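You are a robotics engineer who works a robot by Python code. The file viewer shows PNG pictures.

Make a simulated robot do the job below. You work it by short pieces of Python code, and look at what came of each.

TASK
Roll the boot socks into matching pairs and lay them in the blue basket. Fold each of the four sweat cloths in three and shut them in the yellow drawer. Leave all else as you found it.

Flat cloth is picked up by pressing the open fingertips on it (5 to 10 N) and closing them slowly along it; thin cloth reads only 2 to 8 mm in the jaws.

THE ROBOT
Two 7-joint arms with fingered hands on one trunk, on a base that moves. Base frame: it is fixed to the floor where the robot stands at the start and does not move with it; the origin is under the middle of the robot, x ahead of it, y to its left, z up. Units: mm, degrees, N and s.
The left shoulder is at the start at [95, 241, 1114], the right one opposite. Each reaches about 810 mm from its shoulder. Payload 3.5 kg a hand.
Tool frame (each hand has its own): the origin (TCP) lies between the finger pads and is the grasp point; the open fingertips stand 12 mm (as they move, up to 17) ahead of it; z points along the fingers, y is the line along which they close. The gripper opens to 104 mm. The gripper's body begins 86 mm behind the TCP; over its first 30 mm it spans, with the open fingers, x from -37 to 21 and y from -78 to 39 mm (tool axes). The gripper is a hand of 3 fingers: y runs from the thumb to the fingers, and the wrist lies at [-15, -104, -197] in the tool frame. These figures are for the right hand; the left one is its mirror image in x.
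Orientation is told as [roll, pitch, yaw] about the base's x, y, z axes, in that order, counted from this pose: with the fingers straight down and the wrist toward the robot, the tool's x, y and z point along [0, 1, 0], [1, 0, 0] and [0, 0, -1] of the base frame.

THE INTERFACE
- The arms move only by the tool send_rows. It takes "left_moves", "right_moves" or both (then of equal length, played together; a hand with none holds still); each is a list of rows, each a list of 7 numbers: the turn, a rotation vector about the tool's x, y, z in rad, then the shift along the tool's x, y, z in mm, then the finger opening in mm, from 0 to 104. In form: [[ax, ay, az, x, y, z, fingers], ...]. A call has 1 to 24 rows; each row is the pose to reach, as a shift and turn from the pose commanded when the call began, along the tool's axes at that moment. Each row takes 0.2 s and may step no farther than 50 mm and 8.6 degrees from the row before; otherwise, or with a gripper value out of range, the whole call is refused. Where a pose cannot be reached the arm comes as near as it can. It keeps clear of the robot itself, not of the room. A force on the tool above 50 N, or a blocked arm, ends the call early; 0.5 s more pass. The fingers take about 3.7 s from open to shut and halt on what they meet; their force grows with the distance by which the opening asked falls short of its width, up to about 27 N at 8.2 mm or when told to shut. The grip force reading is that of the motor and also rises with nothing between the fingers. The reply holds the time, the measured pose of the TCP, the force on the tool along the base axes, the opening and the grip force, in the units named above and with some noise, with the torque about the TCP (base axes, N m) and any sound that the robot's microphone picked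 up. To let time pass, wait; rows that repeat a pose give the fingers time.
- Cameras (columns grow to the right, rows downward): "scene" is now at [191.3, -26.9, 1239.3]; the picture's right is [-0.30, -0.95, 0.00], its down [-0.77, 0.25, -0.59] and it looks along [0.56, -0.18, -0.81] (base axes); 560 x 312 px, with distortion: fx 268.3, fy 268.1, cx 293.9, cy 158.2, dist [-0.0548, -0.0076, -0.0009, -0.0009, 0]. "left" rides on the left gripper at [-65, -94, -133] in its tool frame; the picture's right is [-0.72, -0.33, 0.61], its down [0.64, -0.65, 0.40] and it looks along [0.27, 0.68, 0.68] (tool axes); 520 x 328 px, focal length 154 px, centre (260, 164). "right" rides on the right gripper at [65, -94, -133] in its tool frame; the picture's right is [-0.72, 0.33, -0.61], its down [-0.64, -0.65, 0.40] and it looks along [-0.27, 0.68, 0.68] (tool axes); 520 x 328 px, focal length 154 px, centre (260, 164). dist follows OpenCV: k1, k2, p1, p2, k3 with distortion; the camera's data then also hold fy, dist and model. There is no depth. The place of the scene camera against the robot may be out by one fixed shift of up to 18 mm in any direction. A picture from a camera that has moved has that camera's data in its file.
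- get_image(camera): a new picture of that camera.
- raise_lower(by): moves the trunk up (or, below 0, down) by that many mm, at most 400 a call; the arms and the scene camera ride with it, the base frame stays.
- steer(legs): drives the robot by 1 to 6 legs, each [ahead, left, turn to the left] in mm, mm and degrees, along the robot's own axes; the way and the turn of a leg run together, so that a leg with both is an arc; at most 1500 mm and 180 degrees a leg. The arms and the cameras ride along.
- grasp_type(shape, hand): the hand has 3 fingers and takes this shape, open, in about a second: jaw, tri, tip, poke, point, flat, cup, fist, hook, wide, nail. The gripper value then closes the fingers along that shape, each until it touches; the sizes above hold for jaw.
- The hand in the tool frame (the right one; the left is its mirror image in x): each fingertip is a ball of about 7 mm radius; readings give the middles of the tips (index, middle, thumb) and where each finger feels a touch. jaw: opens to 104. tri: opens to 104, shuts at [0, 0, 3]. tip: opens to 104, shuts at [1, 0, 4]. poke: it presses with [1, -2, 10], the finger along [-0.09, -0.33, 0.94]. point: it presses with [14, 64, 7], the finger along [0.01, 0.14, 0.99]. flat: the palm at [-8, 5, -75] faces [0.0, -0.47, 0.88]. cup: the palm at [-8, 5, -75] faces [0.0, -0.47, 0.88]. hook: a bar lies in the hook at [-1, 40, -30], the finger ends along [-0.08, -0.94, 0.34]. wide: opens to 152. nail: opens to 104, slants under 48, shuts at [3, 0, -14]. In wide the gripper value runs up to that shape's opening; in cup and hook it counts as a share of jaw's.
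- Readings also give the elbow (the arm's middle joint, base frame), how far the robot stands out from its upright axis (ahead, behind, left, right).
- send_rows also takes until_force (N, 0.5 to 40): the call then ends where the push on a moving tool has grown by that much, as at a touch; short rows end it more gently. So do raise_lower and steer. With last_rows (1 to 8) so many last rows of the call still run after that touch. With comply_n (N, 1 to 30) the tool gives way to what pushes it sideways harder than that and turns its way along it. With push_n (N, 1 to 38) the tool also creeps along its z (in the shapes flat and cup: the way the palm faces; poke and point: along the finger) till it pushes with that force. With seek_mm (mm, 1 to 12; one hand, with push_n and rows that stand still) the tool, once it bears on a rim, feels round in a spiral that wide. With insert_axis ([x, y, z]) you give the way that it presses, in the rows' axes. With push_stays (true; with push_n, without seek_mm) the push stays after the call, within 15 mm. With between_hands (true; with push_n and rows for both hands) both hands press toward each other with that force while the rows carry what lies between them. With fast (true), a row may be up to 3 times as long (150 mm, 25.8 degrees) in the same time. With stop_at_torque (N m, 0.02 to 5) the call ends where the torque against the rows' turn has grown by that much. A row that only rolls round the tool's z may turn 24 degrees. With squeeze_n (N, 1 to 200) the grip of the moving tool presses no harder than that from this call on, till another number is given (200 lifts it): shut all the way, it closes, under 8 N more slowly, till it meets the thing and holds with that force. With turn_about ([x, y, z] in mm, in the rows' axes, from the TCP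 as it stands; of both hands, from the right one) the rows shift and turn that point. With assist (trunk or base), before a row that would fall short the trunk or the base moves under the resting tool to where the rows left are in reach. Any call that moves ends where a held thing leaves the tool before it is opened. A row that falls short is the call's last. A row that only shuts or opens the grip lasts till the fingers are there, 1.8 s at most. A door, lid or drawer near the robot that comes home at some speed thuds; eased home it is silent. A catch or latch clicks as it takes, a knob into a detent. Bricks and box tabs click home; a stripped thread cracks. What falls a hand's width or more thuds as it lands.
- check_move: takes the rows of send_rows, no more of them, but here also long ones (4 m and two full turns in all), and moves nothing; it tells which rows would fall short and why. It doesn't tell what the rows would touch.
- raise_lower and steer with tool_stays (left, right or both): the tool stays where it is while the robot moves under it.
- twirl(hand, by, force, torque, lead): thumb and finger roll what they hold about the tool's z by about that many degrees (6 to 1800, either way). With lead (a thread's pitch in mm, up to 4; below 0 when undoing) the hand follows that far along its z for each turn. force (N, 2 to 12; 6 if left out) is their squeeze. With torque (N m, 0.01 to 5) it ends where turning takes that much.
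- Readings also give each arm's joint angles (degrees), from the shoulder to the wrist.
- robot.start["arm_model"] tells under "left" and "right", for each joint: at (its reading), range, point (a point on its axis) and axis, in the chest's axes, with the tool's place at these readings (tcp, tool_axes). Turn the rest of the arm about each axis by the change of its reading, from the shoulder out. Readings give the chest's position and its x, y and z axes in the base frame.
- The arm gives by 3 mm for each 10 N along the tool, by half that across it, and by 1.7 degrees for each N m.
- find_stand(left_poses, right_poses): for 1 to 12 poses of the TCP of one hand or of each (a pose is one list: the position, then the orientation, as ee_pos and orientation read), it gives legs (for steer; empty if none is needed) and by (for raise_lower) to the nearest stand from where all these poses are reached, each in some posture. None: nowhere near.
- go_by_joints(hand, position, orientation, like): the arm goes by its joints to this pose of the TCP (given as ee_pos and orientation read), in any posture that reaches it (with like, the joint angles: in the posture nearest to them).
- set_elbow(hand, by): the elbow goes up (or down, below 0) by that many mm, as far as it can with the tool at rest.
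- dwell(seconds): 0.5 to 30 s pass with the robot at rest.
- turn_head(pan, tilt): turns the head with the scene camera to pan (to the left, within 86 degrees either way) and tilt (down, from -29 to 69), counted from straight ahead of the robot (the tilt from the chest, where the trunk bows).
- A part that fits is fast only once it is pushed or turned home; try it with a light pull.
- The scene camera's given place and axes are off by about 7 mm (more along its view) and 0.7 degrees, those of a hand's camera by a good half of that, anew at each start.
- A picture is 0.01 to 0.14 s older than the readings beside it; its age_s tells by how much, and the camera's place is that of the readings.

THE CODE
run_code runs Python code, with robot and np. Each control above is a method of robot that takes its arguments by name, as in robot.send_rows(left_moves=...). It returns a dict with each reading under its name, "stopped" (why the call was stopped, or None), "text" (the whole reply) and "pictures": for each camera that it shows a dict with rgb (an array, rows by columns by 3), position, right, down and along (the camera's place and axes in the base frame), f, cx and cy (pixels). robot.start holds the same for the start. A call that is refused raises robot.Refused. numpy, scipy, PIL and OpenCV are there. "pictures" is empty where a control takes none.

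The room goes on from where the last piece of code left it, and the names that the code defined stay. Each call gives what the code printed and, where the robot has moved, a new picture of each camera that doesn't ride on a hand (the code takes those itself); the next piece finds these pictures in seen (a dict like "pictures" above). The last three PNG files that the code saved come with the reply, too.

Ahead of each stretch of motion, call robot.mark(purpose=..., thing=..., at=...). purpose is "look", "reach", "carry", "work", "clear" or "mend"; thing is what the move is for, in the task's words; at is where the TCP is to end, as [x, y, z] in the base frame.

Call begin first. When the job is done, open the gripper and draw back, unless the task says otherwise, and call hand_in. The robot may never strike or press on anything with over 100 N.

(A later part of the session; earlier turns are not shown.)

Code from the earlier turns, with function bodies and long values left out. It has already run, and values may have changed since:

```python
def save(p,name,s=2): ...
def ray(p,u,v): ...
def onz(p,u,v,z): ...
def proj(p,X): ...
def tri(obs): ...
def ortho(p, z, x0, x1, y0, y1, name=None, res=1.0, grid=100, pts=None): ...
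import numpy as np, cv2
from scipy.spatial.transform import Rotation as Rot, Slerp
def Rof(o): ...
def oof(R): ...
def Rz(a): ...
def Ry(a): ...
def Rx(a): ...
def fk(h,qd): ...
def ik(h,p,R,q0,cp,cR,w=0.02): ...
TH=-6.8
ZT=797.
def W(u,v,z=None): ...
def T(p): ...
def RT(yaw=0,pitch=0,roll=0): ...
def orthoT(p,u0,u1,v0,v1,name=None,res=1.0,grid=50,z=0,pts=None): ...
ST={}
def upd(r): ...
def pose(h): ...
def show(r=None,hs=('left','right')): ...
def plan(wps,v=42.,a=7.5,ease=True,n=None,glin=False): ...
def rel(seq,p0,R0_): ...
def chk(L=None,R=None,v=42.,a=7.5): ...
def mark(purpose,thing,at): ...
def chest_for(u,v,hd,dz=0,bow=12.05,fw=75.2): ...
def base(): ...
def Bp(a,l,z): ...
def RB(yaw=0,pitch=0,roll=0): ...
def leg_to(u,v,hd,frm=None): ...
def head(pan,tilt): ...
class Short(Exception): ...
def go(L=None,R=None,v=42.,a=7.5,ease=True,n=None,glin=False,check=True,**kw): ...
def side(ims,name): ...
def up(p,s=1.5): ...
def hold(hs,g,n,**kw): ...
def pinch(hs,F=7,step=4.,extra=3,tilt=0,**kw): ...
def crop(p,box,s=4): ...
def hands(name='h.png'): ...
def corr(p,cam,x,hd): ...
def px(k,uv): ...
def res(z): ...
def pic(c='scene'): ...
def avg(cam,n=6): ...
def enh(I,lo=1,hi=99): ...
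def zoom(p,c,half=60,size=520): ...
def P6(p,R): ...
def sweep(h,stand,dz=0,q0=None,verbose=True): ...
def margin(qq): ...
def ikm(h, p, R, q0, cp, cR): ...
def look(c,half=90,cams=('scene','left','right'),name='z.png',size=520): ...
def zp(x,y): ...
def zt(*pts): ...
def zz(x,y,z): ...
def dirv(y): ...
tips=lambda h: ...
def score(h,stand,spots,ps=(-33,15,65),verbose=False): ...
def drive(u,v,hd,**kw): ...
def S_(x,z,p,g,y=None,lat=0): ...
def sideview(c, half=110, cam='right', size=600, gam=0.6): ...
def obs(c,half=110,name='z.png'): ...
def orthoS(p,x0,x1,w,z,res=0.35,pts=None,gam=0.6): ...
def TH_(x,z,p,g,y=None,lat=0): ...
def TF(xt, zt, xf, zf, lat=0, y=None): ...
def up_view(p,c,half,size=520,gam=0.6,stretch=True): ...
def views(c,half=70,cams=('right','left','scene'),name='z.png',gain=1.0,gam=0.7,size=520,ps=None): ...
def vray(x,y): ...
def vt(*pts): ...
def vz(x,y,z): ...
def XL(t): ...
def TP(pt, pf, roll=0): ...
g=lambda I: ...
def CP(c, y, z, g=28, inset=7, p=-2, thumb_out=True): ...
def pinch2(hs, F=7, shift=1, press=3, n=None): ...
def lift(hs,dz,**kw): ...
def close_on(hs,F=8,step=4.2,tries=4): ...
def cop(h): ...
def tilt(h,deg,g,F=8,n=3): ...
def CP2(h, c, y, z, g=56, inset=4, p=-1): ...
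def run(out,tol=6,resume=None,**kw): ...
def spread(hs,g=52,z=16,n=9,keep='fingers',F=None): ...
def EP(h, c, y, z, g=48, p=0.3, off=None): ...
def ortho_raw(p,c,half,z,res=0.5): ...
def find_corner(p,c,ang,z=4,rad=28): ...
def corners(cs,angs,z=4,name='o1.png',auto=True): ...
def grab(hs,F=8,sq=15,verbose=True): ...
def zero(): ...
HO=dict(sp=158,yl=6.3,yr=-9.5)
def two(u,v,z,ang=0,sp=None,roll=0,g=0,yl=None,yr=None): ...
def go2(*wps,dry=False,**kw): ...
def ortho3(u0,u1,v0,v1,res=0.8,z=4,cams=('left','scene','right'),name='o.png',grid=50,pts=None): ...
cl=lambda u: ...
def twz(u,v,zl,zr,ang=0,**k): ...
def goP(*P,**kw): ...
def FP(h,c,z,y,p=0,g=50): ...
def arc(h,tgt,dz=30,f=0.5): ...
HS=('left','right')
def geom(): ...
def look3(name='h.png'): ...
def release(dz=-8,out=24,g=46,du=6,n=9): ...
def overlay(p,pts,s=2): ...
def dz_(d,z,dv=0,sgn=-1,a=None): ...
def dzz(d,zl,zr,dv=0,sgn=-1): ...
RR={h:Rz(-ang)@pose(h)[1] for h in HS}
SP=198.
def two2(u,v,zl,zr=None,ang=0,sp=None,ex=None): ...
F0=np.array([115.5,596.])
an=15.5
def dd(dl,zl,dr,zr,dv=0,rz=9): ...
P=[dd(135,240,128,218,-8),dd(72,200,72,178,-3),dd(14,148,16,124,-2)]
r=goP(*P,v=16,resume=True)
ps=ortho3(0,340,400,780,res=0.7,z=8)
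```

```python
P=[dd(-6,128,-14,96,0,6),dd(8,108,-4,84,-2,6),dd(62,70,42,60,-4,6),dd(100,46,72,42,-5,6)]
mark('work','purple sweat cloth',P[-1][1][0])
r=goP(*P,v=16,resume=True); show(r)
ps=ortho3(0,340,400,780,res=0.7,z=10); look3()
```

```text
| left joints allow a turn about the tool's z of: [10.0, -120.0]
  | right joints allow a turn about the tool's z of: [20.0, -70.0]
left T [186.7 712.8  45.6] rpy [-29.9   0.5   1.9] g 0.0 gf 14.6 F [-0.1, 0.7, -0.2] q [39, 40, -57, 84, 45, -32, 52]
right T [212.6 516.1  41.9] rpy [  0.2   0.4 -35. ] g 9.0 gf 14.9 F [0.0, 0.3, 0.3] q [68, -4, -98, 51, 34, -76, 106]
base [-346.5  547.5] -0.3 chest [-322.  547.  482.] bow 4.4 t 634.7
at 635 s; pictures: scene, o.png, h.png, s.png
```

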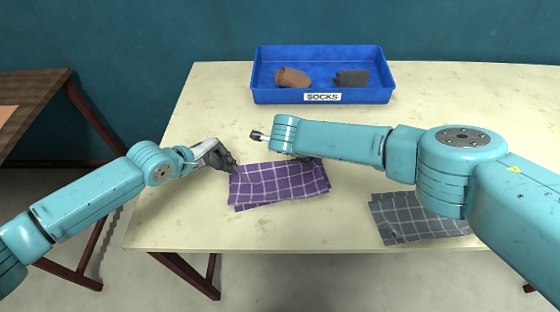

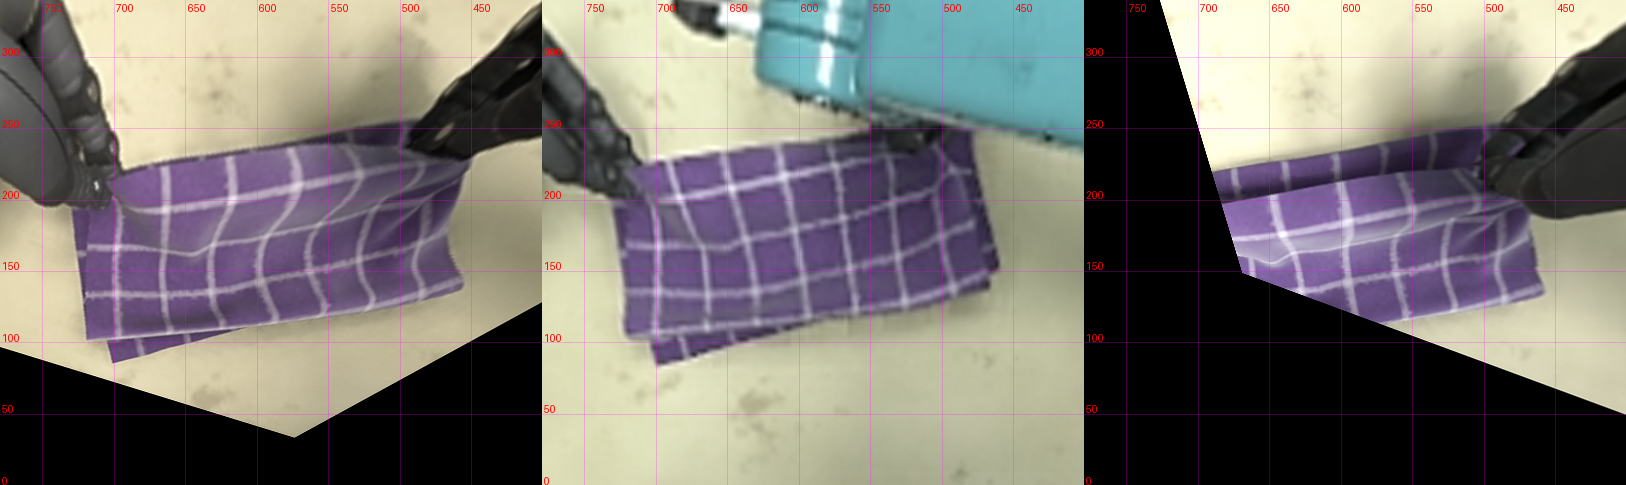

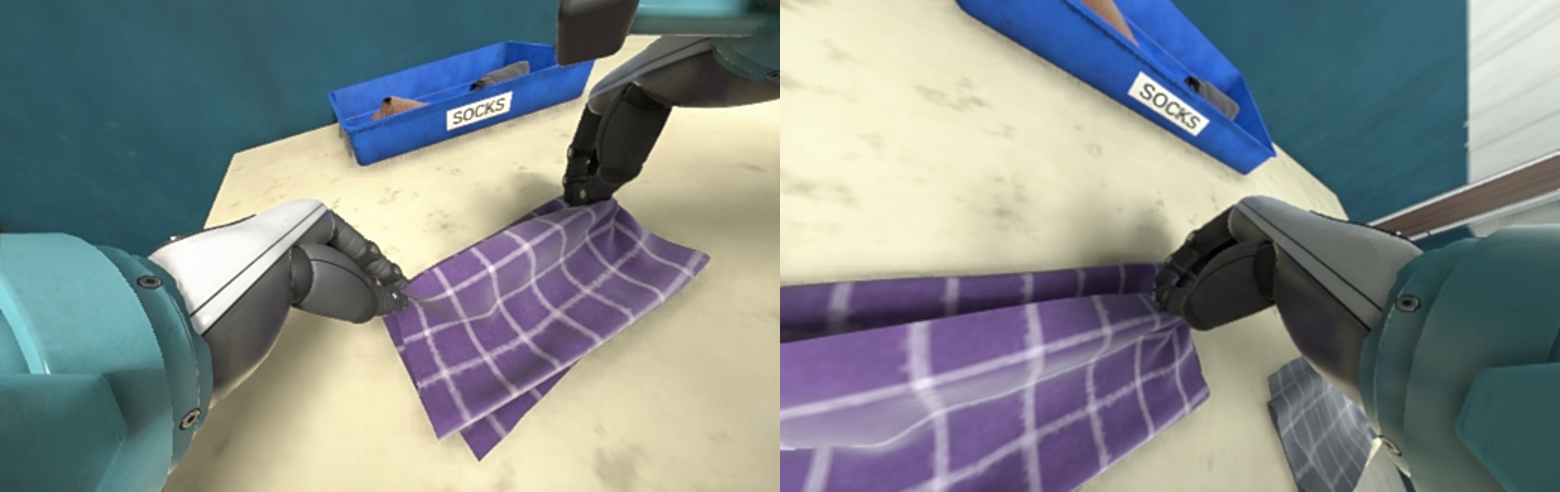

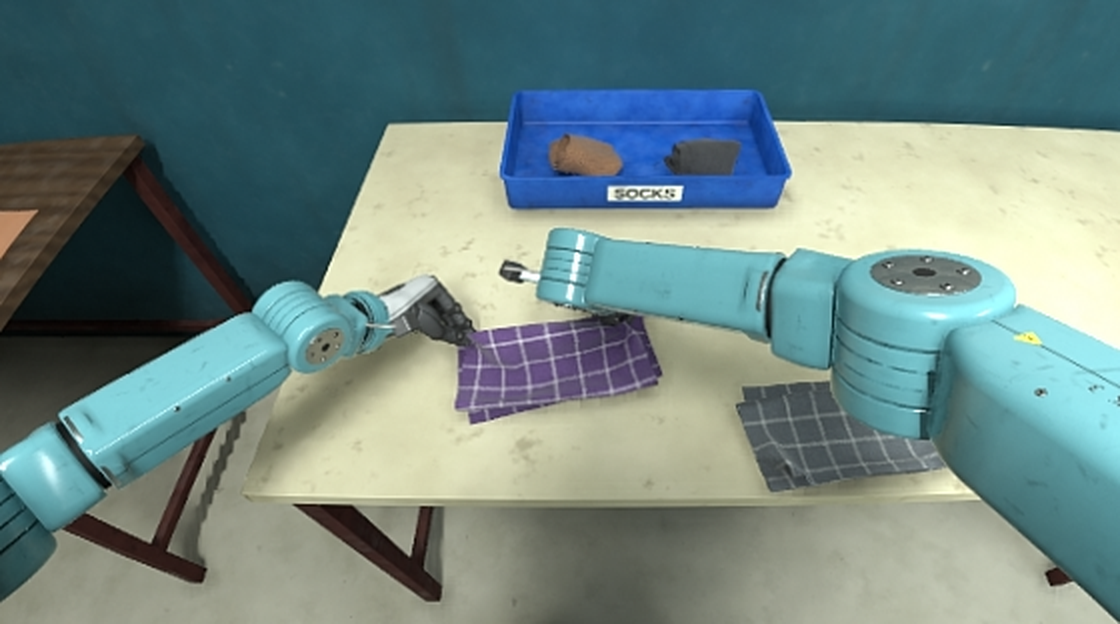

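```python
Rl,Rr_=pose('left')[1],pose('right')[1]
r=go(L=[(W(200,714,35),Rl,0)],R=[(W(226,516,38),Rz(-10)@Rr_,0)],v=8,a=4,ease=False,resume=True)
mark('clear','purple sweat cloth',W(235,480,110))
r=go(L=[(W(208,720,35),Rl,26)],R=[(W(238,498,38),Rz(-10)@Rr_,36)],n=7,ease=False,glin=True,resume=True)
r=go(L=[(W(212,740,70),Rl,46),(W(190,745,130),RT(-25,0,-15),46)],R=[(W(240,490,75),Rz(-10)@Rr_,46),(W(200,430,135),RT(-15,0,0),46)],v=24,resume=True); show(r)
ps=ortho3(0,340,400,780,res=0.7,z=10); save(ps[1],'s.png',2)
```

```text
| left joints allow a turn about the tool's z of: [70.0, -140.0]
  | right joints allow a turn about the tool's z of: [90.0, -60.0]
left T [189.7 745.  130. ] rpy [-14.8  -0.3 -25.2] g 43.5 gf 0.0 F [0.6, 1.0, 0.2] q [57, 47, -66, 88, 73, -45, 13]
right T [199.6 430.4 135.1] rpy [  0.    0.3 -15.1] g 43.2 gf 0.0 F [-0.1, 0.3, 0.0] q [76, 26, -93, 92, 36, -78, 90]
base [-346.5  547.5] -0.3 chest [-322.  547.  482.] bow 4.4 t 639.8
at 640 s; pictures: scene, o.png, s.png
```

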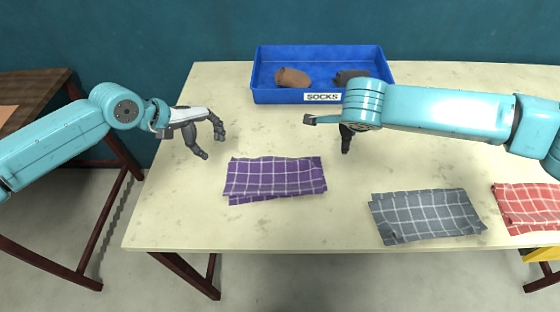

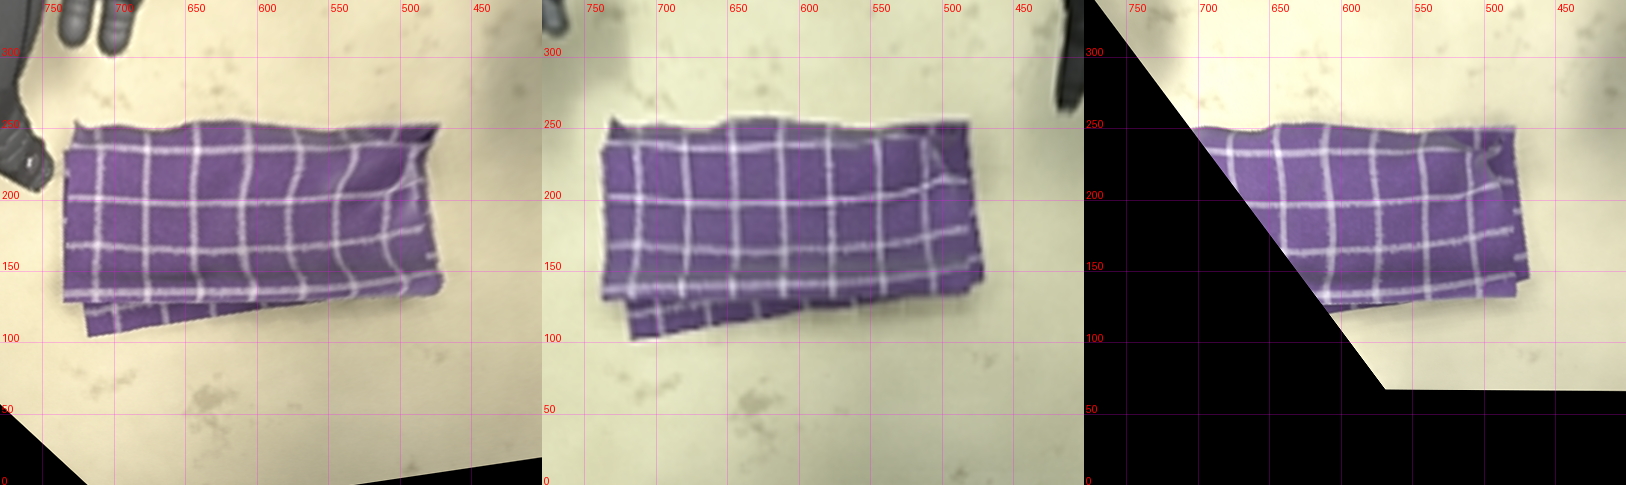

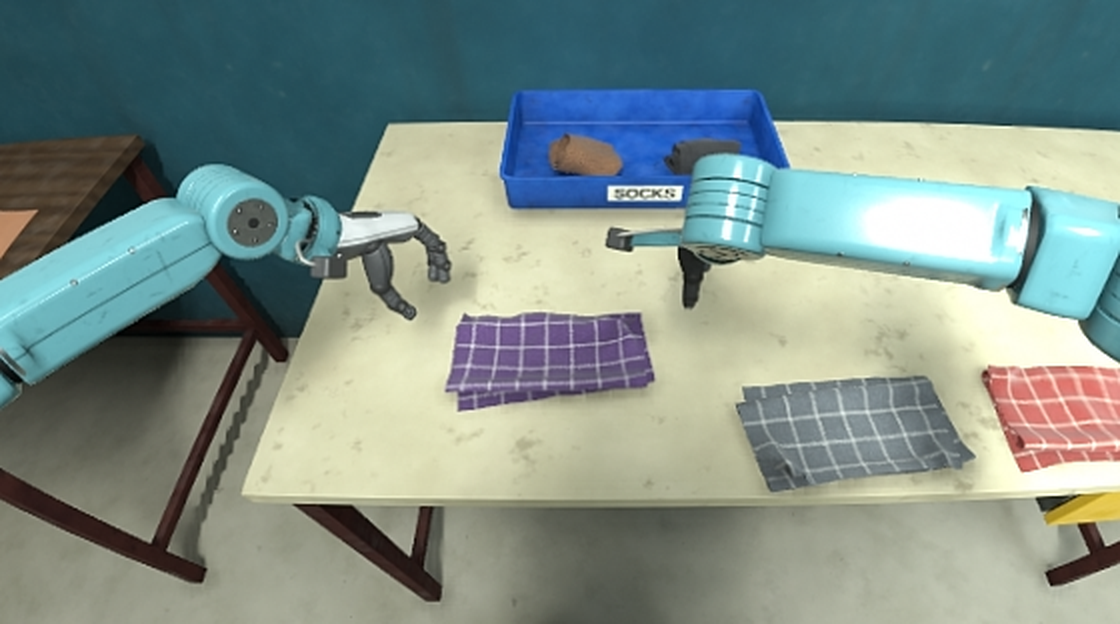

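```python
mark('reach','yellow drawer',W(-48,-336,-120))
r=drive(-545,-110,0)
L=[(W(20,40,270),RT(-85,0),46)]; R=[(W(-135,-336,105),RT(0,-42),30)]
print(chk(L=L,R=R)[:300])
r=go(L=L,R=R,v=36)
r=upd(robot.raise_lower(by=-160)); show(r)
ps=[avg(c,4) for c in('right','scene','left')]
views(W(-40,-336,-115),110,ps=ps,name='z.png',size=520,gam=0.8)
```

```text
every row is in reach
left fingertips at the last pose, as now bent (base frame): [[614.0, 7.0, 1063.0], [631.0, 7.0, 1063.0], [622.0, 67.0, 1064.0]]
right fingertips at the last pose, as now bent (base frame): [[448.0, -315.0, 919.0], [446.0, -332.0, 919.0], [403.0, -317.0, 879.0]]
left T [ 19.8  39.7 110.5] rpy [ -0.1   0.1 -84.8] g 43.5 gf 0.0 F [0.6, -0.1, 0.1] q [71, 28, -37, 80, 82, -93, -47]
right T [-135.5 -336.6  -53.8] rpy [  0.2 -42.2  -0.3] g 29.7 gf 0.0 F [0.1, 0.9, -1.3] q [6, 55, -60, 126, -66, -65, 103]
base [-544.  -112.3] 0.4 chest [-474. -114.  323.] bow 11.9 t 649.3
at 649 s; pictures: scene, z.png
```

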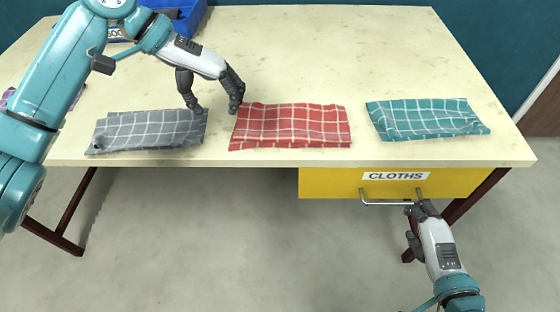

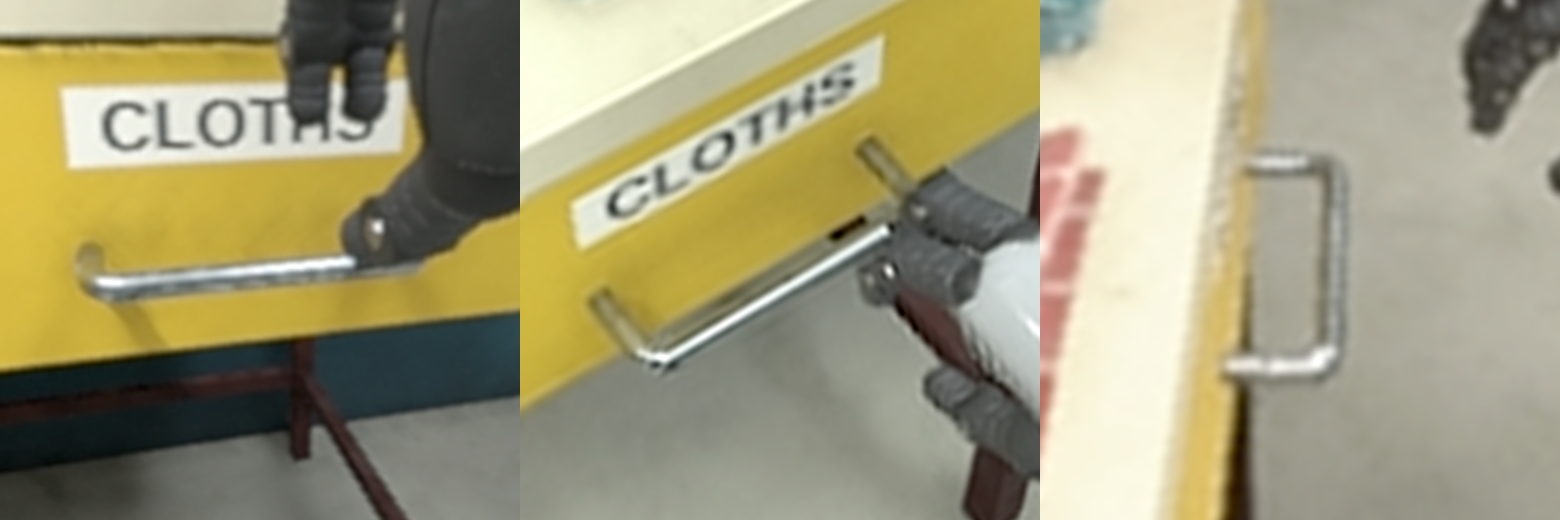

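```python
print(vt((105,288),(657,362),(1328,364)),vt((88,255),(598,295),(1228,367)),vt((866,147),(1250,163)),vt((412,260),(1333,168)))
Rh=RT(0,-42)
print(chk(R=[(W(-48,-336,-120),Rh,30),(W(-370,-336,-120),Rh,0)]))
cp=np.array(ST['chest position']); cRm=np.array(ST['chest axes']).T; q=np.array(ST['right_joint angles'])
for u in(-48,-150,-250,-350):
    q,e,el=ikm('right',W(u,-336,-120),Rh,q,cp,cRm); print(u,q.round(),round(e,1))
```

```text
(array([ -52.3, -269.3, -115.2]), [2.1, 3.1, 1.6]) (array([ -13.2, -265.1, -113.8]), [1.8, 2.6, 1.9]) (array([ -15.3, -400.4, -110.1]), [0.4, 0.4]) (array([ -53.1, -401.1, -114.6]), [2.0, 2.0])
every row is in reach
right fingertips at the last pose, as now bent (base frame): [[210.0, -286.0, 688.0], [208.0, -303.0, 688.0], [175.0, -288.0, 659.0]]
-48 [ 18.  43. -59. 102. -65. -53. 110.] 0.0
-150 [  6.  50. -65. 112. -75. -65. 114.] 0.0
-250 [ -4.  52. -72. 115. -87. -76. 118.] 0.0
-350 [-14.  51. -78. 111. -98. -87. 122.] 0.0
at 649 s; pictures: scene
```

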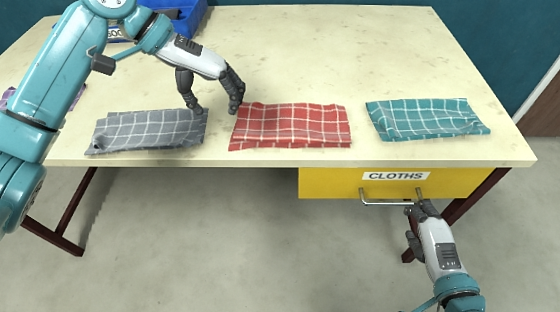

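```python
zt=np.array([0.669,0,-0.743]); bar=np.array([-54,-334,-114.]); g0=bar+5*zt
r=go(R=[(W(*(g0-35*zt)),Rh,30),(W(*g0),Rh,30)],v=[22,12]); show(r,('right',))
ps=[avg(c,3) for c in('right','scene','left')]
views(W(*bar),55,ps=ps,name='z.png',size=520,gam=0.8)
```

```text
| right joints allow a turn about the tool's z of: [140.0, -120.0]
right T [ -50.6 -334.1 -119.3] rpy [  0.1 -41.8   0.3] g 29.7 gf 0.0 F [0.1, 1.9, -1.2] q [17, 44, -58, 102, -65, -52, 109]
base [-543.9 -112.4] 0.4 chest [-473. -114.  323.] bow 11.9 t 651.3
at 651 s; pictures: scene, z.png
```

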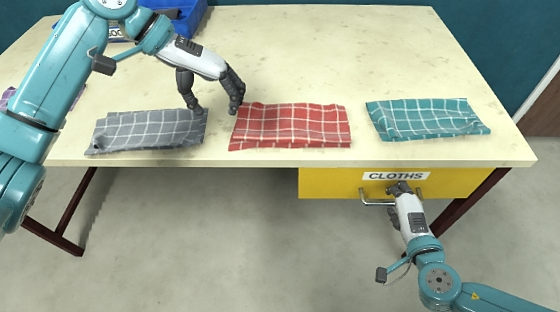

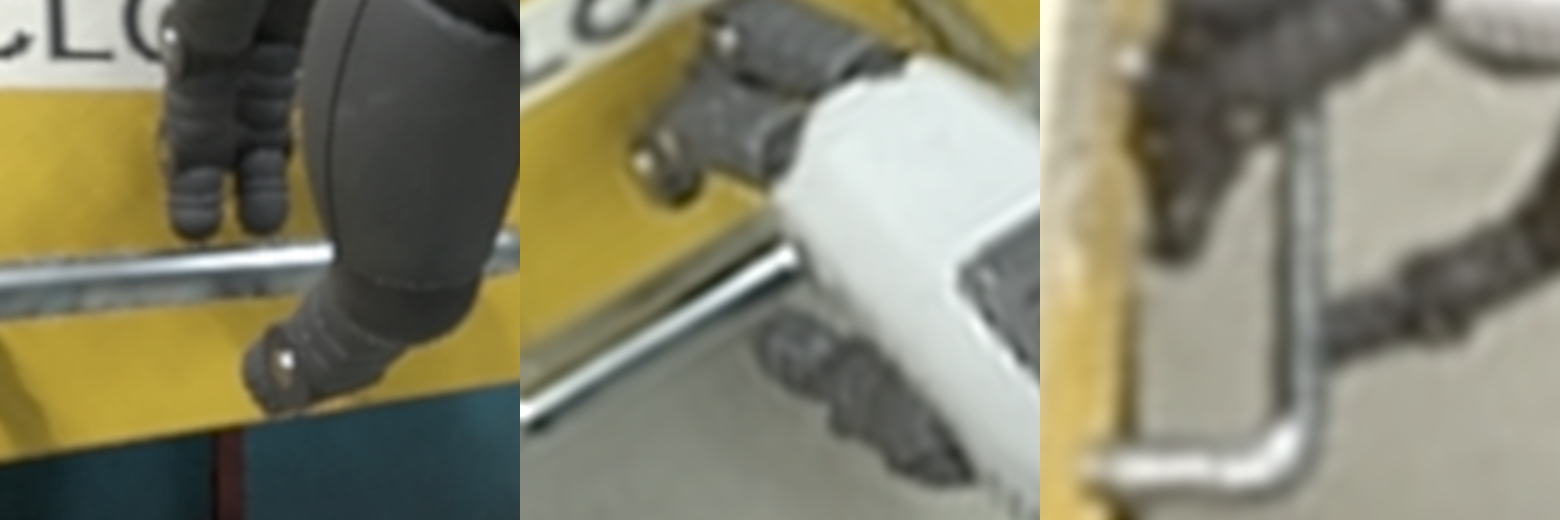

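```python
mark('work','yellow drawer',W(-350,-334,-118))
r=hold(('right',),0,2,squeeze_n=200); show(r,('right',)); zero()
P0,R0h=pose('right'); ud=Rz(TH)@np.array([-1.,0,0])
r=go(R=[(P0+ud*40,R0h,0)],v=7,ease=False,comply_n=8,resume=True); show(r,('right',))
P1=pose('right')[0]
r=go(R=[(P1+ud*130,pose('right')[1],0)],v=14,comply_n=8,resume=True); show(r,('right',))
p=avg('scene',3); save(p,'s.png',2)
```

```text
| left_mean force: [-0.14, -0.2, 0.76]
  | right_mean force: [0.95, 1.55, -1.15]
  | right_touch: [[6.7, 4.2, -5.1], [-9.1, 1.4, -3.2], [0.0, -5.9, -5.5]]
  | right joints allow a turn about the tool's z of: [140.0, -120.0]
right T [ -49.9 -334.3 -122.9] rpy [  0.1 -41.5   0.2] g 0.9 gf 27.2 F [3.3, 1.5, -2.7] q [17, 43, -58, 102, -65, -52, 109]
base [-543.9 -112.3] 0.4 chest [-472. -114.  323.] bow 12.0 t 653.0
  | right_touch: [[7.1, 6.3, -5.3], [-12.1, 4.0, -2.2], [0.1, -5.3, -4.9]]
  | right joints allow a turn about the tool's z of: [130.0, -120.0]
right T [ -82.9 -334.2 -123.2] rpy [  0.2 -41.7   0. ] g 0.0 gf 26.6 F [19.8, 1.5, -6.6] q [12, 45, -58, 106, -68, -55, 110]
base [-543.9 -112.4] 0.4 chest [-471. -115.  323.] bow 12.0 t 654.6
  | right_touch: [[8.2, 6.1, -4.9], [-12.1, 3.9, -3.2], [0.7, -4.5, -4.9]]
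  | right joints allow a turn about the tool's z of: [150.0, -80.0]
right T [-212.2 -333.4 -123.5] rpy [  0.2 -41.8  -0. ] g 0.0 gf 27.5 F [20.1, 2.0, -6.6] q [-5, 50, -62, 114, -84, -68, 116]
base [-543.9 -112.4] 0.4 chest [-471. -114.  323.] bow 12.0 t 657.2
at 657 s; pictures: scene, s.png
```

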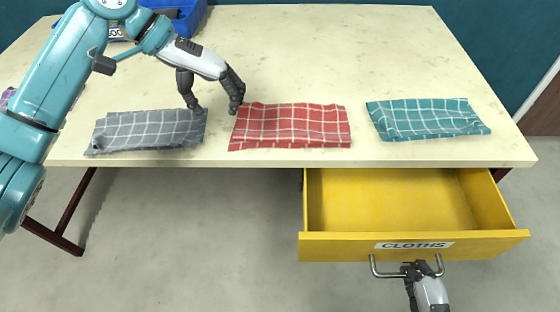

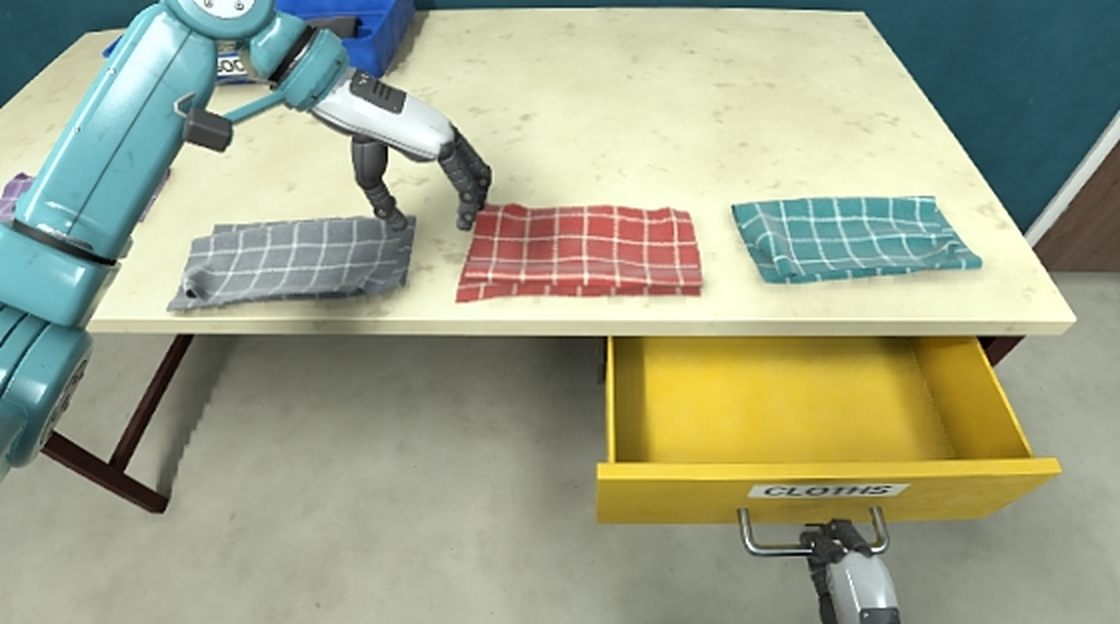

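```python
P1=pose('right')[0]
r=go(R=[(P1+ud*165,pose('right')[1],0)],v=10,ease=False,until_force=12,resume=True); show(r,('right',))
p=avg('scene',4); save(p,'s.png',2)
```

```text
| right_touch: [[7.0, 6.4, -5.0], [-12.5, 3.2, -2.2], [1.3, -4.3, -5.4]]
  | right joints allow a turn about the tool's z of: [70.0, -100.0]
right T [-376.  -332.4 -123.6] rpy [  0.3 -41.9   0. ] g 0.0 gf 26.2 F [20.2, 5.1, -7.0] q [-23, 48, -71, 108, -105, -85, 124]
base [-543.9 -112.3] 0.4 chest [-471. -114.  323.] bow 12.0 t 664.3
at 664 s; pictures: scene, s.png
```

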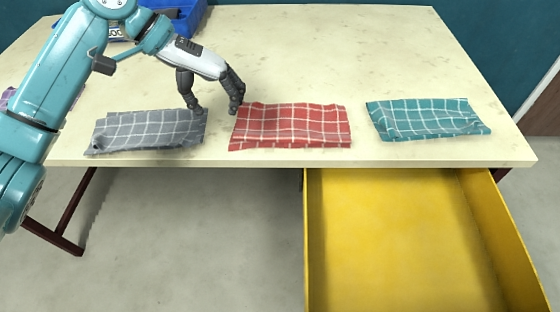

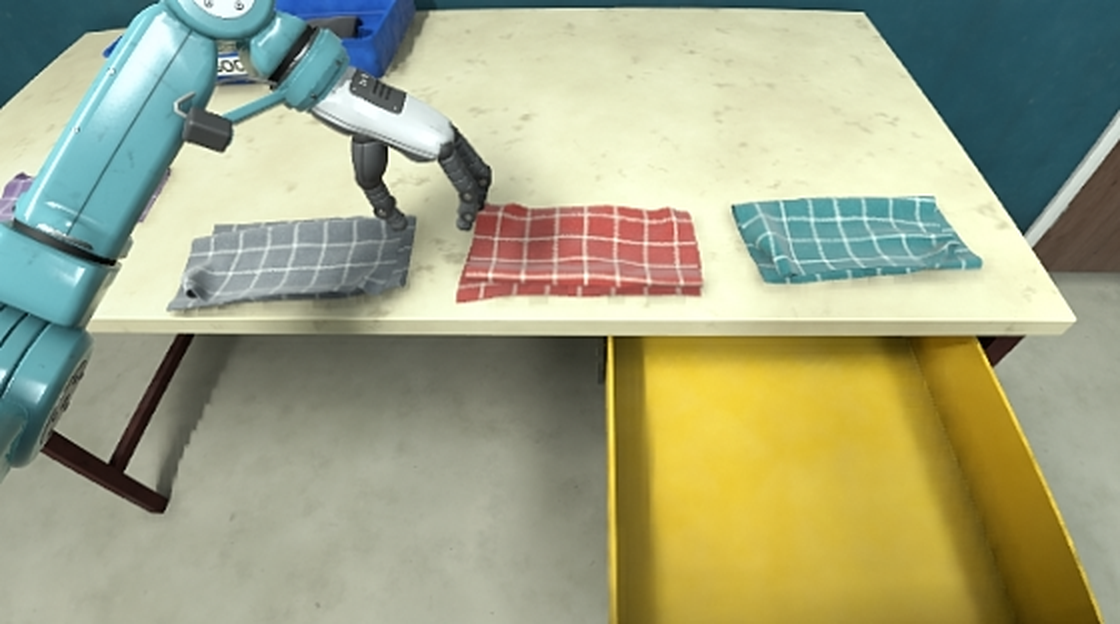

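```python
p=avg('scene',4); orthoT(p,-20,200,-600,420,'o.png',res=0.66,z=12)
mark('clear','yellow drawer',W(-400,-340,-60))
P1=pose('right')[0]
r=go(R=[(P1+ud*-5,pose('right')[1],0)],n=1,ease=False,resume=True,check=False)
r=hold(('right',),32,1); r=hold(('right',),32,1)
c=T(pose('right')[0])
R=[(W(*(c-45*zt)),Rh,32),(W(-370,-350,0),RT(5,-35),46),(W(-180,-320,95),RT(35,-15),50),(W(80,-195,75),RT(88,0),52)]
L=[(W(20,40,110),RT(-85,0),46),(W(25,38,108),RT(-86,0),46),(W(45,22,98),RT(-88,0),50),(W(85,0,75),RT(-92,0),52)]
print(chk(L=L,R=R)[:500]); show(r,('right',))
```

```text
right hand would fall short: row 5, 6, 7, 8, 9, 10, 11, 12, 13, 14, 15, 16, 17 (row 5: joint 4 at its end (1 is at the shoulder); short by 30.0 mm and 6.0 degrees; another posture of the arm reaches the last pose; with assist the robot looks for a place from which the rows are in reach)
left fingertips at the last pose, as now bent (base frame): [[670.0, -39.0, 869.0], [687.0, -42.0, 869.0], [686.0, 19.0, 870.0]]
right fingertips at the last pose, as now bent (base frame): [[645.0, -181.0, 874.0
  | left_mean force: [-0.64, 0.03, 0.49]
  | right_mean force: [0.23, 1.51, -1.32]
  | right joints allow a turn about the tool's z of: [80.0, -100.0]
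right T [-374.7 -332.1 -125.5] rpy [  0.1 -41.7   0.3] g 32.1 gf 0.0 F [0.3, 1.6, -1.3] q [-22, 48, -71, 108, -104, -84, 124]
base [-543.9 -112.4] 0.4 chest [-473. -114.  323.] bow 11.9 t 667.6
at 668 s; pictures: scene, o.png
```

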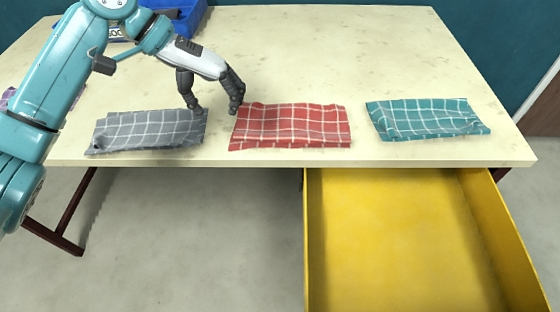

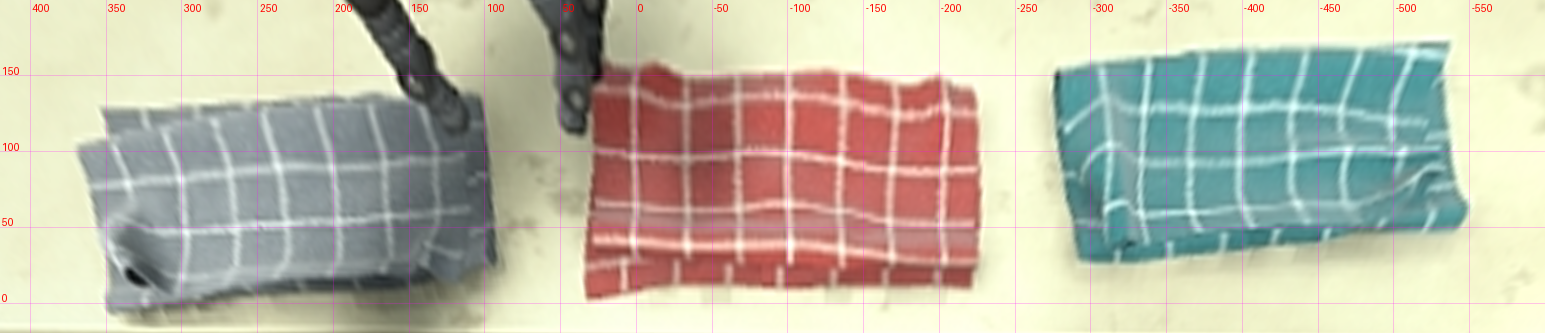

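```python
R=[(W(*(c-45*zt)),Rh,32),(W(-385,-345,-5),Rh,46),(W(-170,-345,15),RT(8,-36),50),(W(-30,-290,75),RT(45,-15),52),(W(78,-192,70),RT(88,0),52)]
L=[(W(20,40,110),RT(-85,0),46),(W(20,40,110),RT(-85,0),46),(W(25,38,108),RT(-86,0),46),(W(45,22,98),RT(-88,0),50),(W(85,-5,70),RT(-92,0),52)]
t=chk(L=L,R=R); print(t[:400])
if 'fall short' not in t:
    mark('reach','red sweat cloth',R[-1][0])
    r=go(L=L,R=R,v=36); show(r)
    ps=ortho3(-30,200,-270,80,res=0.65,z=12,grid=25)
```

```text
right hand would fall short: row 7, 8, 9, 10, 11, 12, 13, 14, 15, 16, 17, 18, 19, 20, 21, 22 (row 7: joint 4 at its end (1 is at the shoulder); short by 43.0 mm and 2.0 degrees; another posture of the arm reaches the last pose; with assist the robot looks for a place from which the rows are in reach)
left fingertips at the last pose, as now bent (base frame): [[670.0, -44.0, 864.0], [686.0, -47.0,
at 668 s; pictures: scene
```

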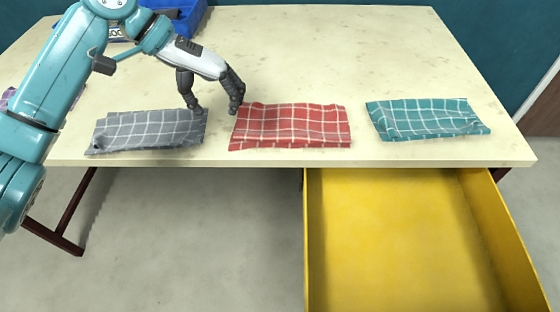

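```python
R=[(W(*(c-45*zt)),Rh,32),(W(-395,-360,-40),RT(20,-42),46),(W(-340,-385,12),RT(45,-42),46),(W(-160,-350,30),RT(65,-30),50),(W(-20,-270,75),RT(80,-12),52),(W(78,-192,70),RT(88,0),52)]
L=[(W(20,40,110),RT(-85,0),46)]*3+[(W(25,38,108),RT(-86,0),46),(W(45,22,98),RT(-88,0),50),(W(85,-5,70),RT(-92,0),52)]
cp=np.array(ST['chest position']); cRm=np.array(ST['chest axes']).T; q=np.array(ST['right_joint angles'])
for P_,R_,g in R:
    q,e,el=ikm('right',P_,R_,q,cp,cRm); print(T(P_).round(),q.round(),round(e,1))
t=chk(L=L,R=R); print(t[:400])
```

```text
[-405. -332.  -92.] [ -26.   51.  -75.  112. -108.  -90.  121.] 0.0
[-395. -360.  -40.] [ -25.   74.  -77.  124. -115.  -81.  127.] 0.0
[-340. -385.   12.] [ -25.  102.  -63.  130. -123.  -69.  148.] 0.0
[-160. -350.   30.] [-46. 147. -19. 123. -99. -66. 172.] 5.3
[ -20. -270.   75.] [-56. 135.  44.  96. -14.  33.  95.] 0.1
[  78. -192.   70.] [-66. 147.  62.  80. -41.  43. 116.] 62.9
right hand would fall short: row 13, 14, 15, 16, 17, 18, 19, 20 (row 13: joint 2, 7 at its end (1 is at the shoulder); short by 27.0 mm and 4.0 degrees; another posture of the arm reaches the last pose; with assist the robot looks for a place from which the rows are in reach)
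left fingertips at the last pose, as now bent (base frame): [[670.0, -44.0, 864.0], [686.0, -47.0, 864.0], [685.0, 14.0, 86
at 668 s; pictures: scene
```

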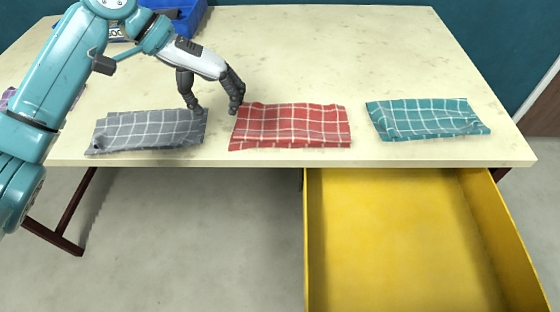

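```python
R=[(W(*(c-45*zt)),Rh,32),(W(-410,-335,-30),RT(0,-50),46),(W(-370,-335,14),RT(0,-54),46),(W(-150,-325,20),RT(0,-52),50),(W(-40,-290,65),RT(10,-25),52),(W(30,-230,80),RT(45,-5),52),(W(78,-192,70),RT(88,0),52)]
L=[(W(20,40,110),RT(-85,0),46)]*4+[(W(25,38,108),RT(-86,0),46),(W(45,22,98),RT(-88,0),50),(W(85,-5,70),RT(-92,0),52)]
q=np.array(ST['right_joint angles']); out=plan({'right':R},30,6)['right']
for i,(P_,R_,g) in enumerate(out):
    q,e,el=ikm('right',P_,R_,q,cp,cRm)
    if i%3==0 or i==len(out)-1: print(T(P_).round(),q.round(),round(e,1))
t=chk(L=L,R=R); print(t[:400])
```

```text
[-388. -332. -116.] [ -24.   49.  -73.  109. -105.  -87.  123.] 0.0
[-410. -335.  -33.] [ -38.   52.  -65.  118. -120.  -90.  121.] 0.0
[-348. -335.   15.] [ -36.   57.  -62.  131. -118.  -85.  114.] 0.0
[-258. -332.   17.] [ -26.   56.  -53.  137. -101.  -73.  108.] 0.0
[-165. -327.   19.] [-15.  50. -43. 136. -82. -60.  99.] 0.0
[ -88. -310.   41.] [  4.  47. -34. 141. -32. -57.  65.] 0.0
[ -32. -285.   67.] [ 33.  45. -37. 135.  10. -69.  47.] 0.0
[   3. -257.   76.] [ 50.  43. -42. 121.  37. -67.  27.] 0.0
[  28. -231.   80.] [ 63.  36. -47. 103.  58. -70.   6.] 0.0
[  51. -213.   79.] [ 73.  31. -53.  86.  75. -69. -19.] 0.0
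[  70. -198.   74.] [ 80.  21. -56.  65.  86. -75. -46.] 0.0
[  78. -192.   70.] [ 84.  15. -58.  52.  91. -79. -60.] 0.0
every row is in reach
left fingertips at the last pose, as now bent (base frame): [[670.0, -44.0, 864.0], [686.0, -47.0, 864.0], [685.0, 14.0, 865.0]]
right fingertips at the last pose, as now bent (base frame): [[643.0, -178.0, 869.0], [660.0, -181.0, 870.0], [642.0, -226.0, 870.0]]
at 668 s; pictures: scene
```

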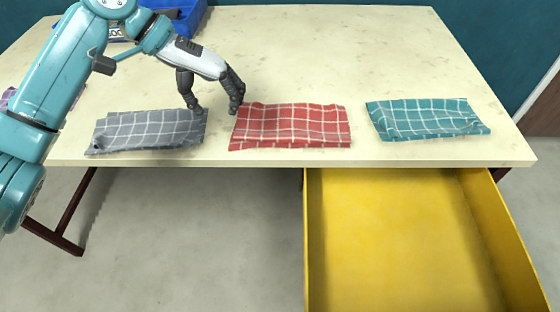

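```python
mark('reach','red sweat cloth',R[-1][0])
r=go(L=L,R=R,v=36); show(r)
ps=ortho3(-30,200,-270,80,res=0.65,z=12,grid=25)
views(W(-150,-335,-120),260,ps=[ps[0],ps[1]],name='z.png',size=700,gam=0.9)
```

```text
| left joints allow a turn about the tool's z of: [60.0, -230.0]
  | right joints allow a turn about the tool's z of: [90.0, -310.0]
left T [ 22.   38.7 110. ] rpy [  0.3  -0.3 -85.8] g 43.5 gf 0.1 F [-0.7, -0.2, 0.6] q [71, 27, -37, 79, 82, -93, -48]
right T [ -75.4 -304.7   57.6] rpy [ -1.1 -33.9   7.2] g 51.0 gf 0.0 F [0.3, 1.4, -1.0] q [23, 55, -47, 143, -20, -66, 69]
base [-543.9 -112.3] 0.4 chest [-473. -114.  323.] bow 11.9 t 671.5
Traceback (most recent call last):
  File "code178", line 2, in <module>
    r=go(L=L,R=R,v=36); show(r)
  File "code7", line 28, in go
    return run(out,**kw)
  File "code98", line 25, in run
    show(r); raise Short('pose not reached')
             ^^^^^^^^^^^^^^^^^^^^^^^^^^^^^^^
Short: pose not reached
at 672 s; pictures: scene
```

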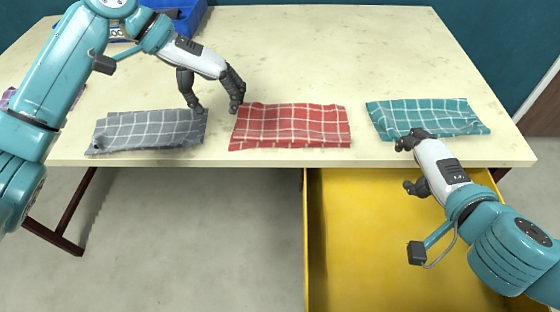

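```python
R=[(W(-25,-280,70),RT(14,-22),52),(W(30,-230,80),RT(45,-5),52),(W(78,-192,70),RT(88,0),52)]
L=[(W(28,35,106),RT(-86,0),46),(W(48,20,96),RT(-88,0),50),(W(85,-5,70),RT(-92,0),52)]
r=go(L=L,R=R,v=36); show(r)
ps=ortho3(-30,200,-270,80,res=0.65,z=12,grid=25)
views(W(-150,-335,-120),260,ps=[ps[0],ps[1]],name='z.png',size=700,gam=0.9)
```

```text
| left joints allow a turn about the tool's z of: [10.0, -180.0]
  | right joints allow a turn about the tool's z of: [170.0, -10.0]
left T [85.  -4.9 69.3] rpy [ -0.3  -0.1 -91.9] g 51.0 gf 0.1 F [-0.4, -0.7, -0.1] q [82, 11, -42, 42, 79, -89, -71]
right T [  77.5 -192.3   70.4] rpy [ 0.2 -0.2 87.9] g 51.0 gf 0.1 F [0.0, 0.3, -0.5] q [83, 15, -56, 52, 90, -80, -60]
base [-543.9 -112.3] 0.4 chest [-473. -114.  323.] bow 11.9 t 674.8
at 675 s; pictures: scene, o.png, z.png
```

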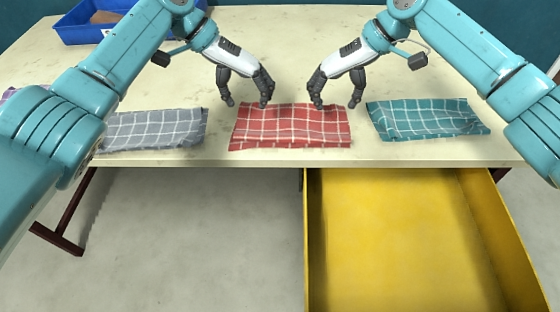

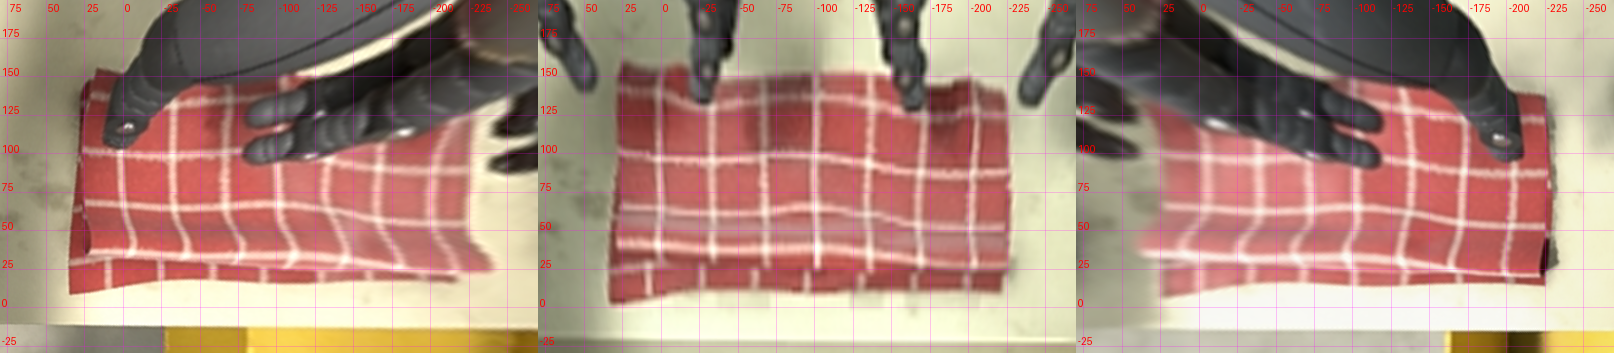

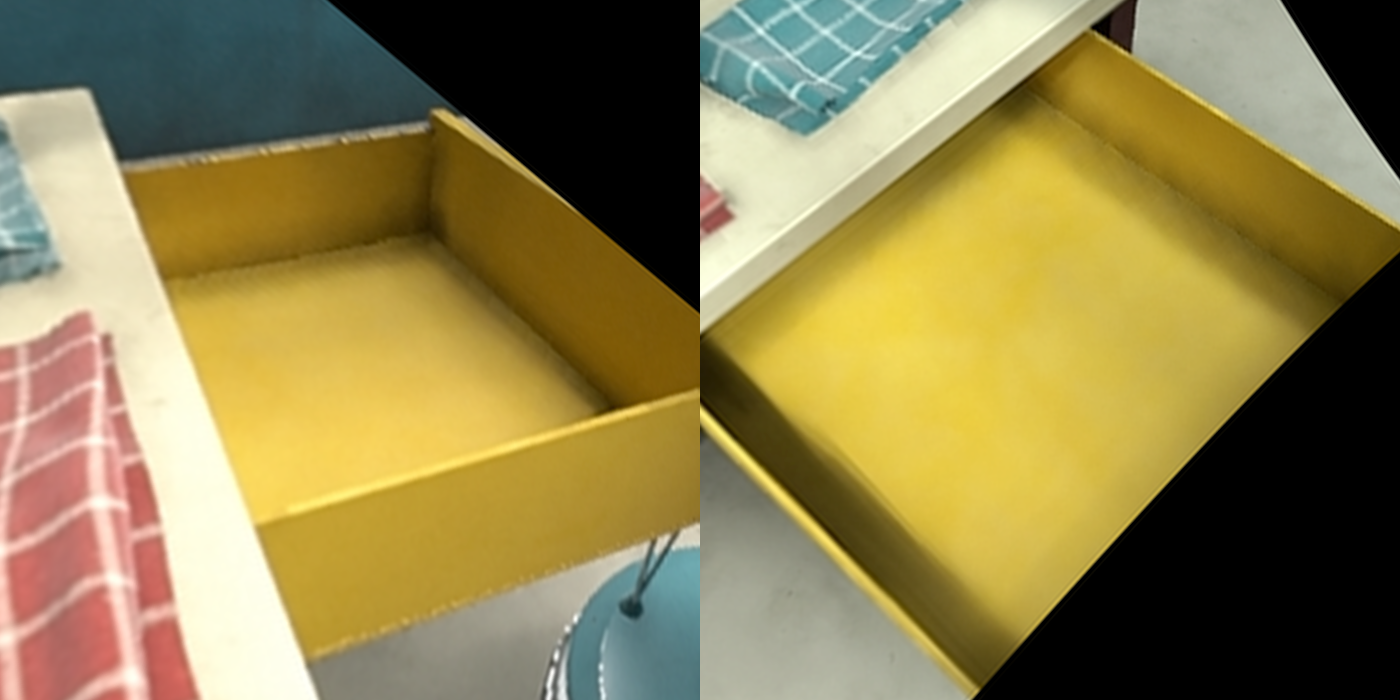

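```python
def vzline(*pts):
    A=[];b=[]
    for x,y in pts:
        o,d=vray(x,y); o=T(o); d=Rz(-TH)@d; n_=np.array([d[2],-d[1]]); n_/=np.linalg.norm(n_); A.append(n_); b.append(n_@o[1:])
    return np.linalg.lstsq(np.array(A),np.array(b),rcond=None)[0].round(1)
print('floor R',vzline((175,282),(425,236),(1035,92),(1340,300)))
print('top R',vzline((125,168),(425,126),(1092,33),(1395,228)))
print('top L',vzline((260,524),(695,392),(703,410),(975,692)))
print('front inner corner',vz(430,236,-152),vz(610,410,-152))
print(chk(L=[(W(85,-7,16),RT(-92,0),52)],R=[(W(76,-189,16),RT(88,0),52)])[:200])
```

```text
floor R [-543.1 -155.2]
top R [-529.5  -33.1]
top L [-127.5  -39.8]
front inner corner [-319.2 -533.9 -152. ] [-315.4 -234.9 -152. ]
every row is in reach
left fingertips at the last pose, as now bent (base frame): [[670.0, -47.0, 809.0], [687.0, -51.0, 809.0], [686.0, 17.0, 810.0]]
right fingertips at the last pose, as now bent (b
at 675 s; pictures: scene
```

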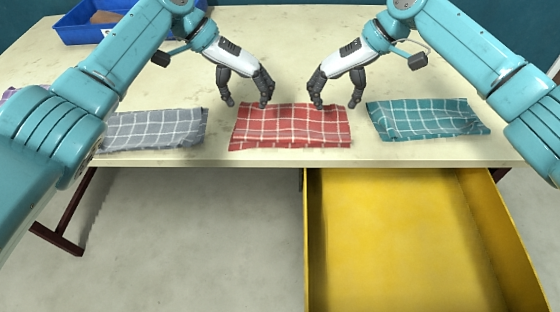

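```python
def PK(h,c,y,z,g=52,inset=6,roll=0):
    # thumb ball `inset` inside the package's end point c, closing along yaw y
    R=RT(y,0.3); ax=Rz(TH)@np.r_[dirv(y+(180 if h=='left' else 0)),0]; R=Rot.from_rotvec(ax*np.radians(-roll)).as_matrix()@R
    t=np.array(c,float)+dirv(y)*inset; P=W(*t,0)-R@np.array([0,-(g/2+8),3.]); P[2]=ZT+z; return (P,R,g)
pl,pr=PK('left',(86,26.5),-92,26),PK('right',(78,-223.5),88,26)
r=go(L=[(pl[0]+[0,0,12],pl[1],52),pl],R=[(pr[0]+[0,0,12],pr[1],52),pr],v=[16,7],ease=False); zero()
hands('h0.png')
mark('work','red sweat cloth',pr[0])
r=grab(HS); show(r)
m,ang,sp,a1,a2,ten=geom(); print(m,ang,sp,a1,a2,ten)
HO.update(sp=sp-6,yl=a1,yr=a2)
r=go2((m[0],m[1],55,ang),v=10,resume=True,tol=9); show(r); print(geom())
ps=look3()
```

```text
{'left': ((np.float64(5.9), np.float64(-12.4), array([ 0.3,  0.3, -4. ])), np.float64(16.5), None), 'right': ((np.float64(-11.5), np.float64(-10.6), array([ 0.2, -0.7, -7.2])), np.float64(17.0), None)}
  | left_mean force: [-0.91, -2.67, 7.58]
  | right_mean force: [0.6, 3.69, 7.63]
  | left joints allow a turn about the tool's z of: [0.0, -170.0]
  | right joints allow a turn about the tool's z of: [160.0, -10.0]
left T [ 84.8 -15.9  15.1] rpy [  0.5  -0.2 -92. ] g 12.3 gf 14.7 F [-1.0, -5.4, 9.2] q [78, 8, -42, 36, 77, -84, -77]
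right T [  79.8 -179.    16.5] rpy [-0.2 -0.6 88.3] g 11.7 gf 15.1 F [1.0, 7.0, 8.5] q [79, 11, -56, 44, 88, -76, -66]
base [-543.9 -112.4] 0.4 chest [-475. -114.  323.] bow 11.8 t 684.2
[ 82.3 -97.4  15.8] -1.7620093292068475 163.21902462642032 -0.23799067079312408 0.062009329206844654 5.7
  | left joints allow a turn about the tool's z of: [0.0, -170.0]
  | right joints allow a turn about the tool's z of: [170.0, -10.0]
left T [ 85.  -17.4  49.6] rpy [ -0.1   0.8 -92.1] g 8.7 gf 14.8 F [-1.1, -2.7, -0.5] q [81, 8, -42, 40, 77, -87, -72]
right T [  80.1 -179.2   48.4] rpy [ 0.3  1.1 88. ] g 8.1 gf 14.9 F [0.8, 2.9, -0.2] q [82, 11, -56, 47, 87, -79, -61]
base [-543.9 -112.3] 0.4 chest [-473. -114.  323.] bow 11.9 t 685.9
(array([ 82.5, -98.3,  49. ]), np.float64(-1.7255155385352339), np.float64(161.88888164416974), np.float64(-0.374484461464732), np.float64(-0.2744844614647661), 2.3)
at 686 s; pictures: scene, h0.png, h.png, s.png
```

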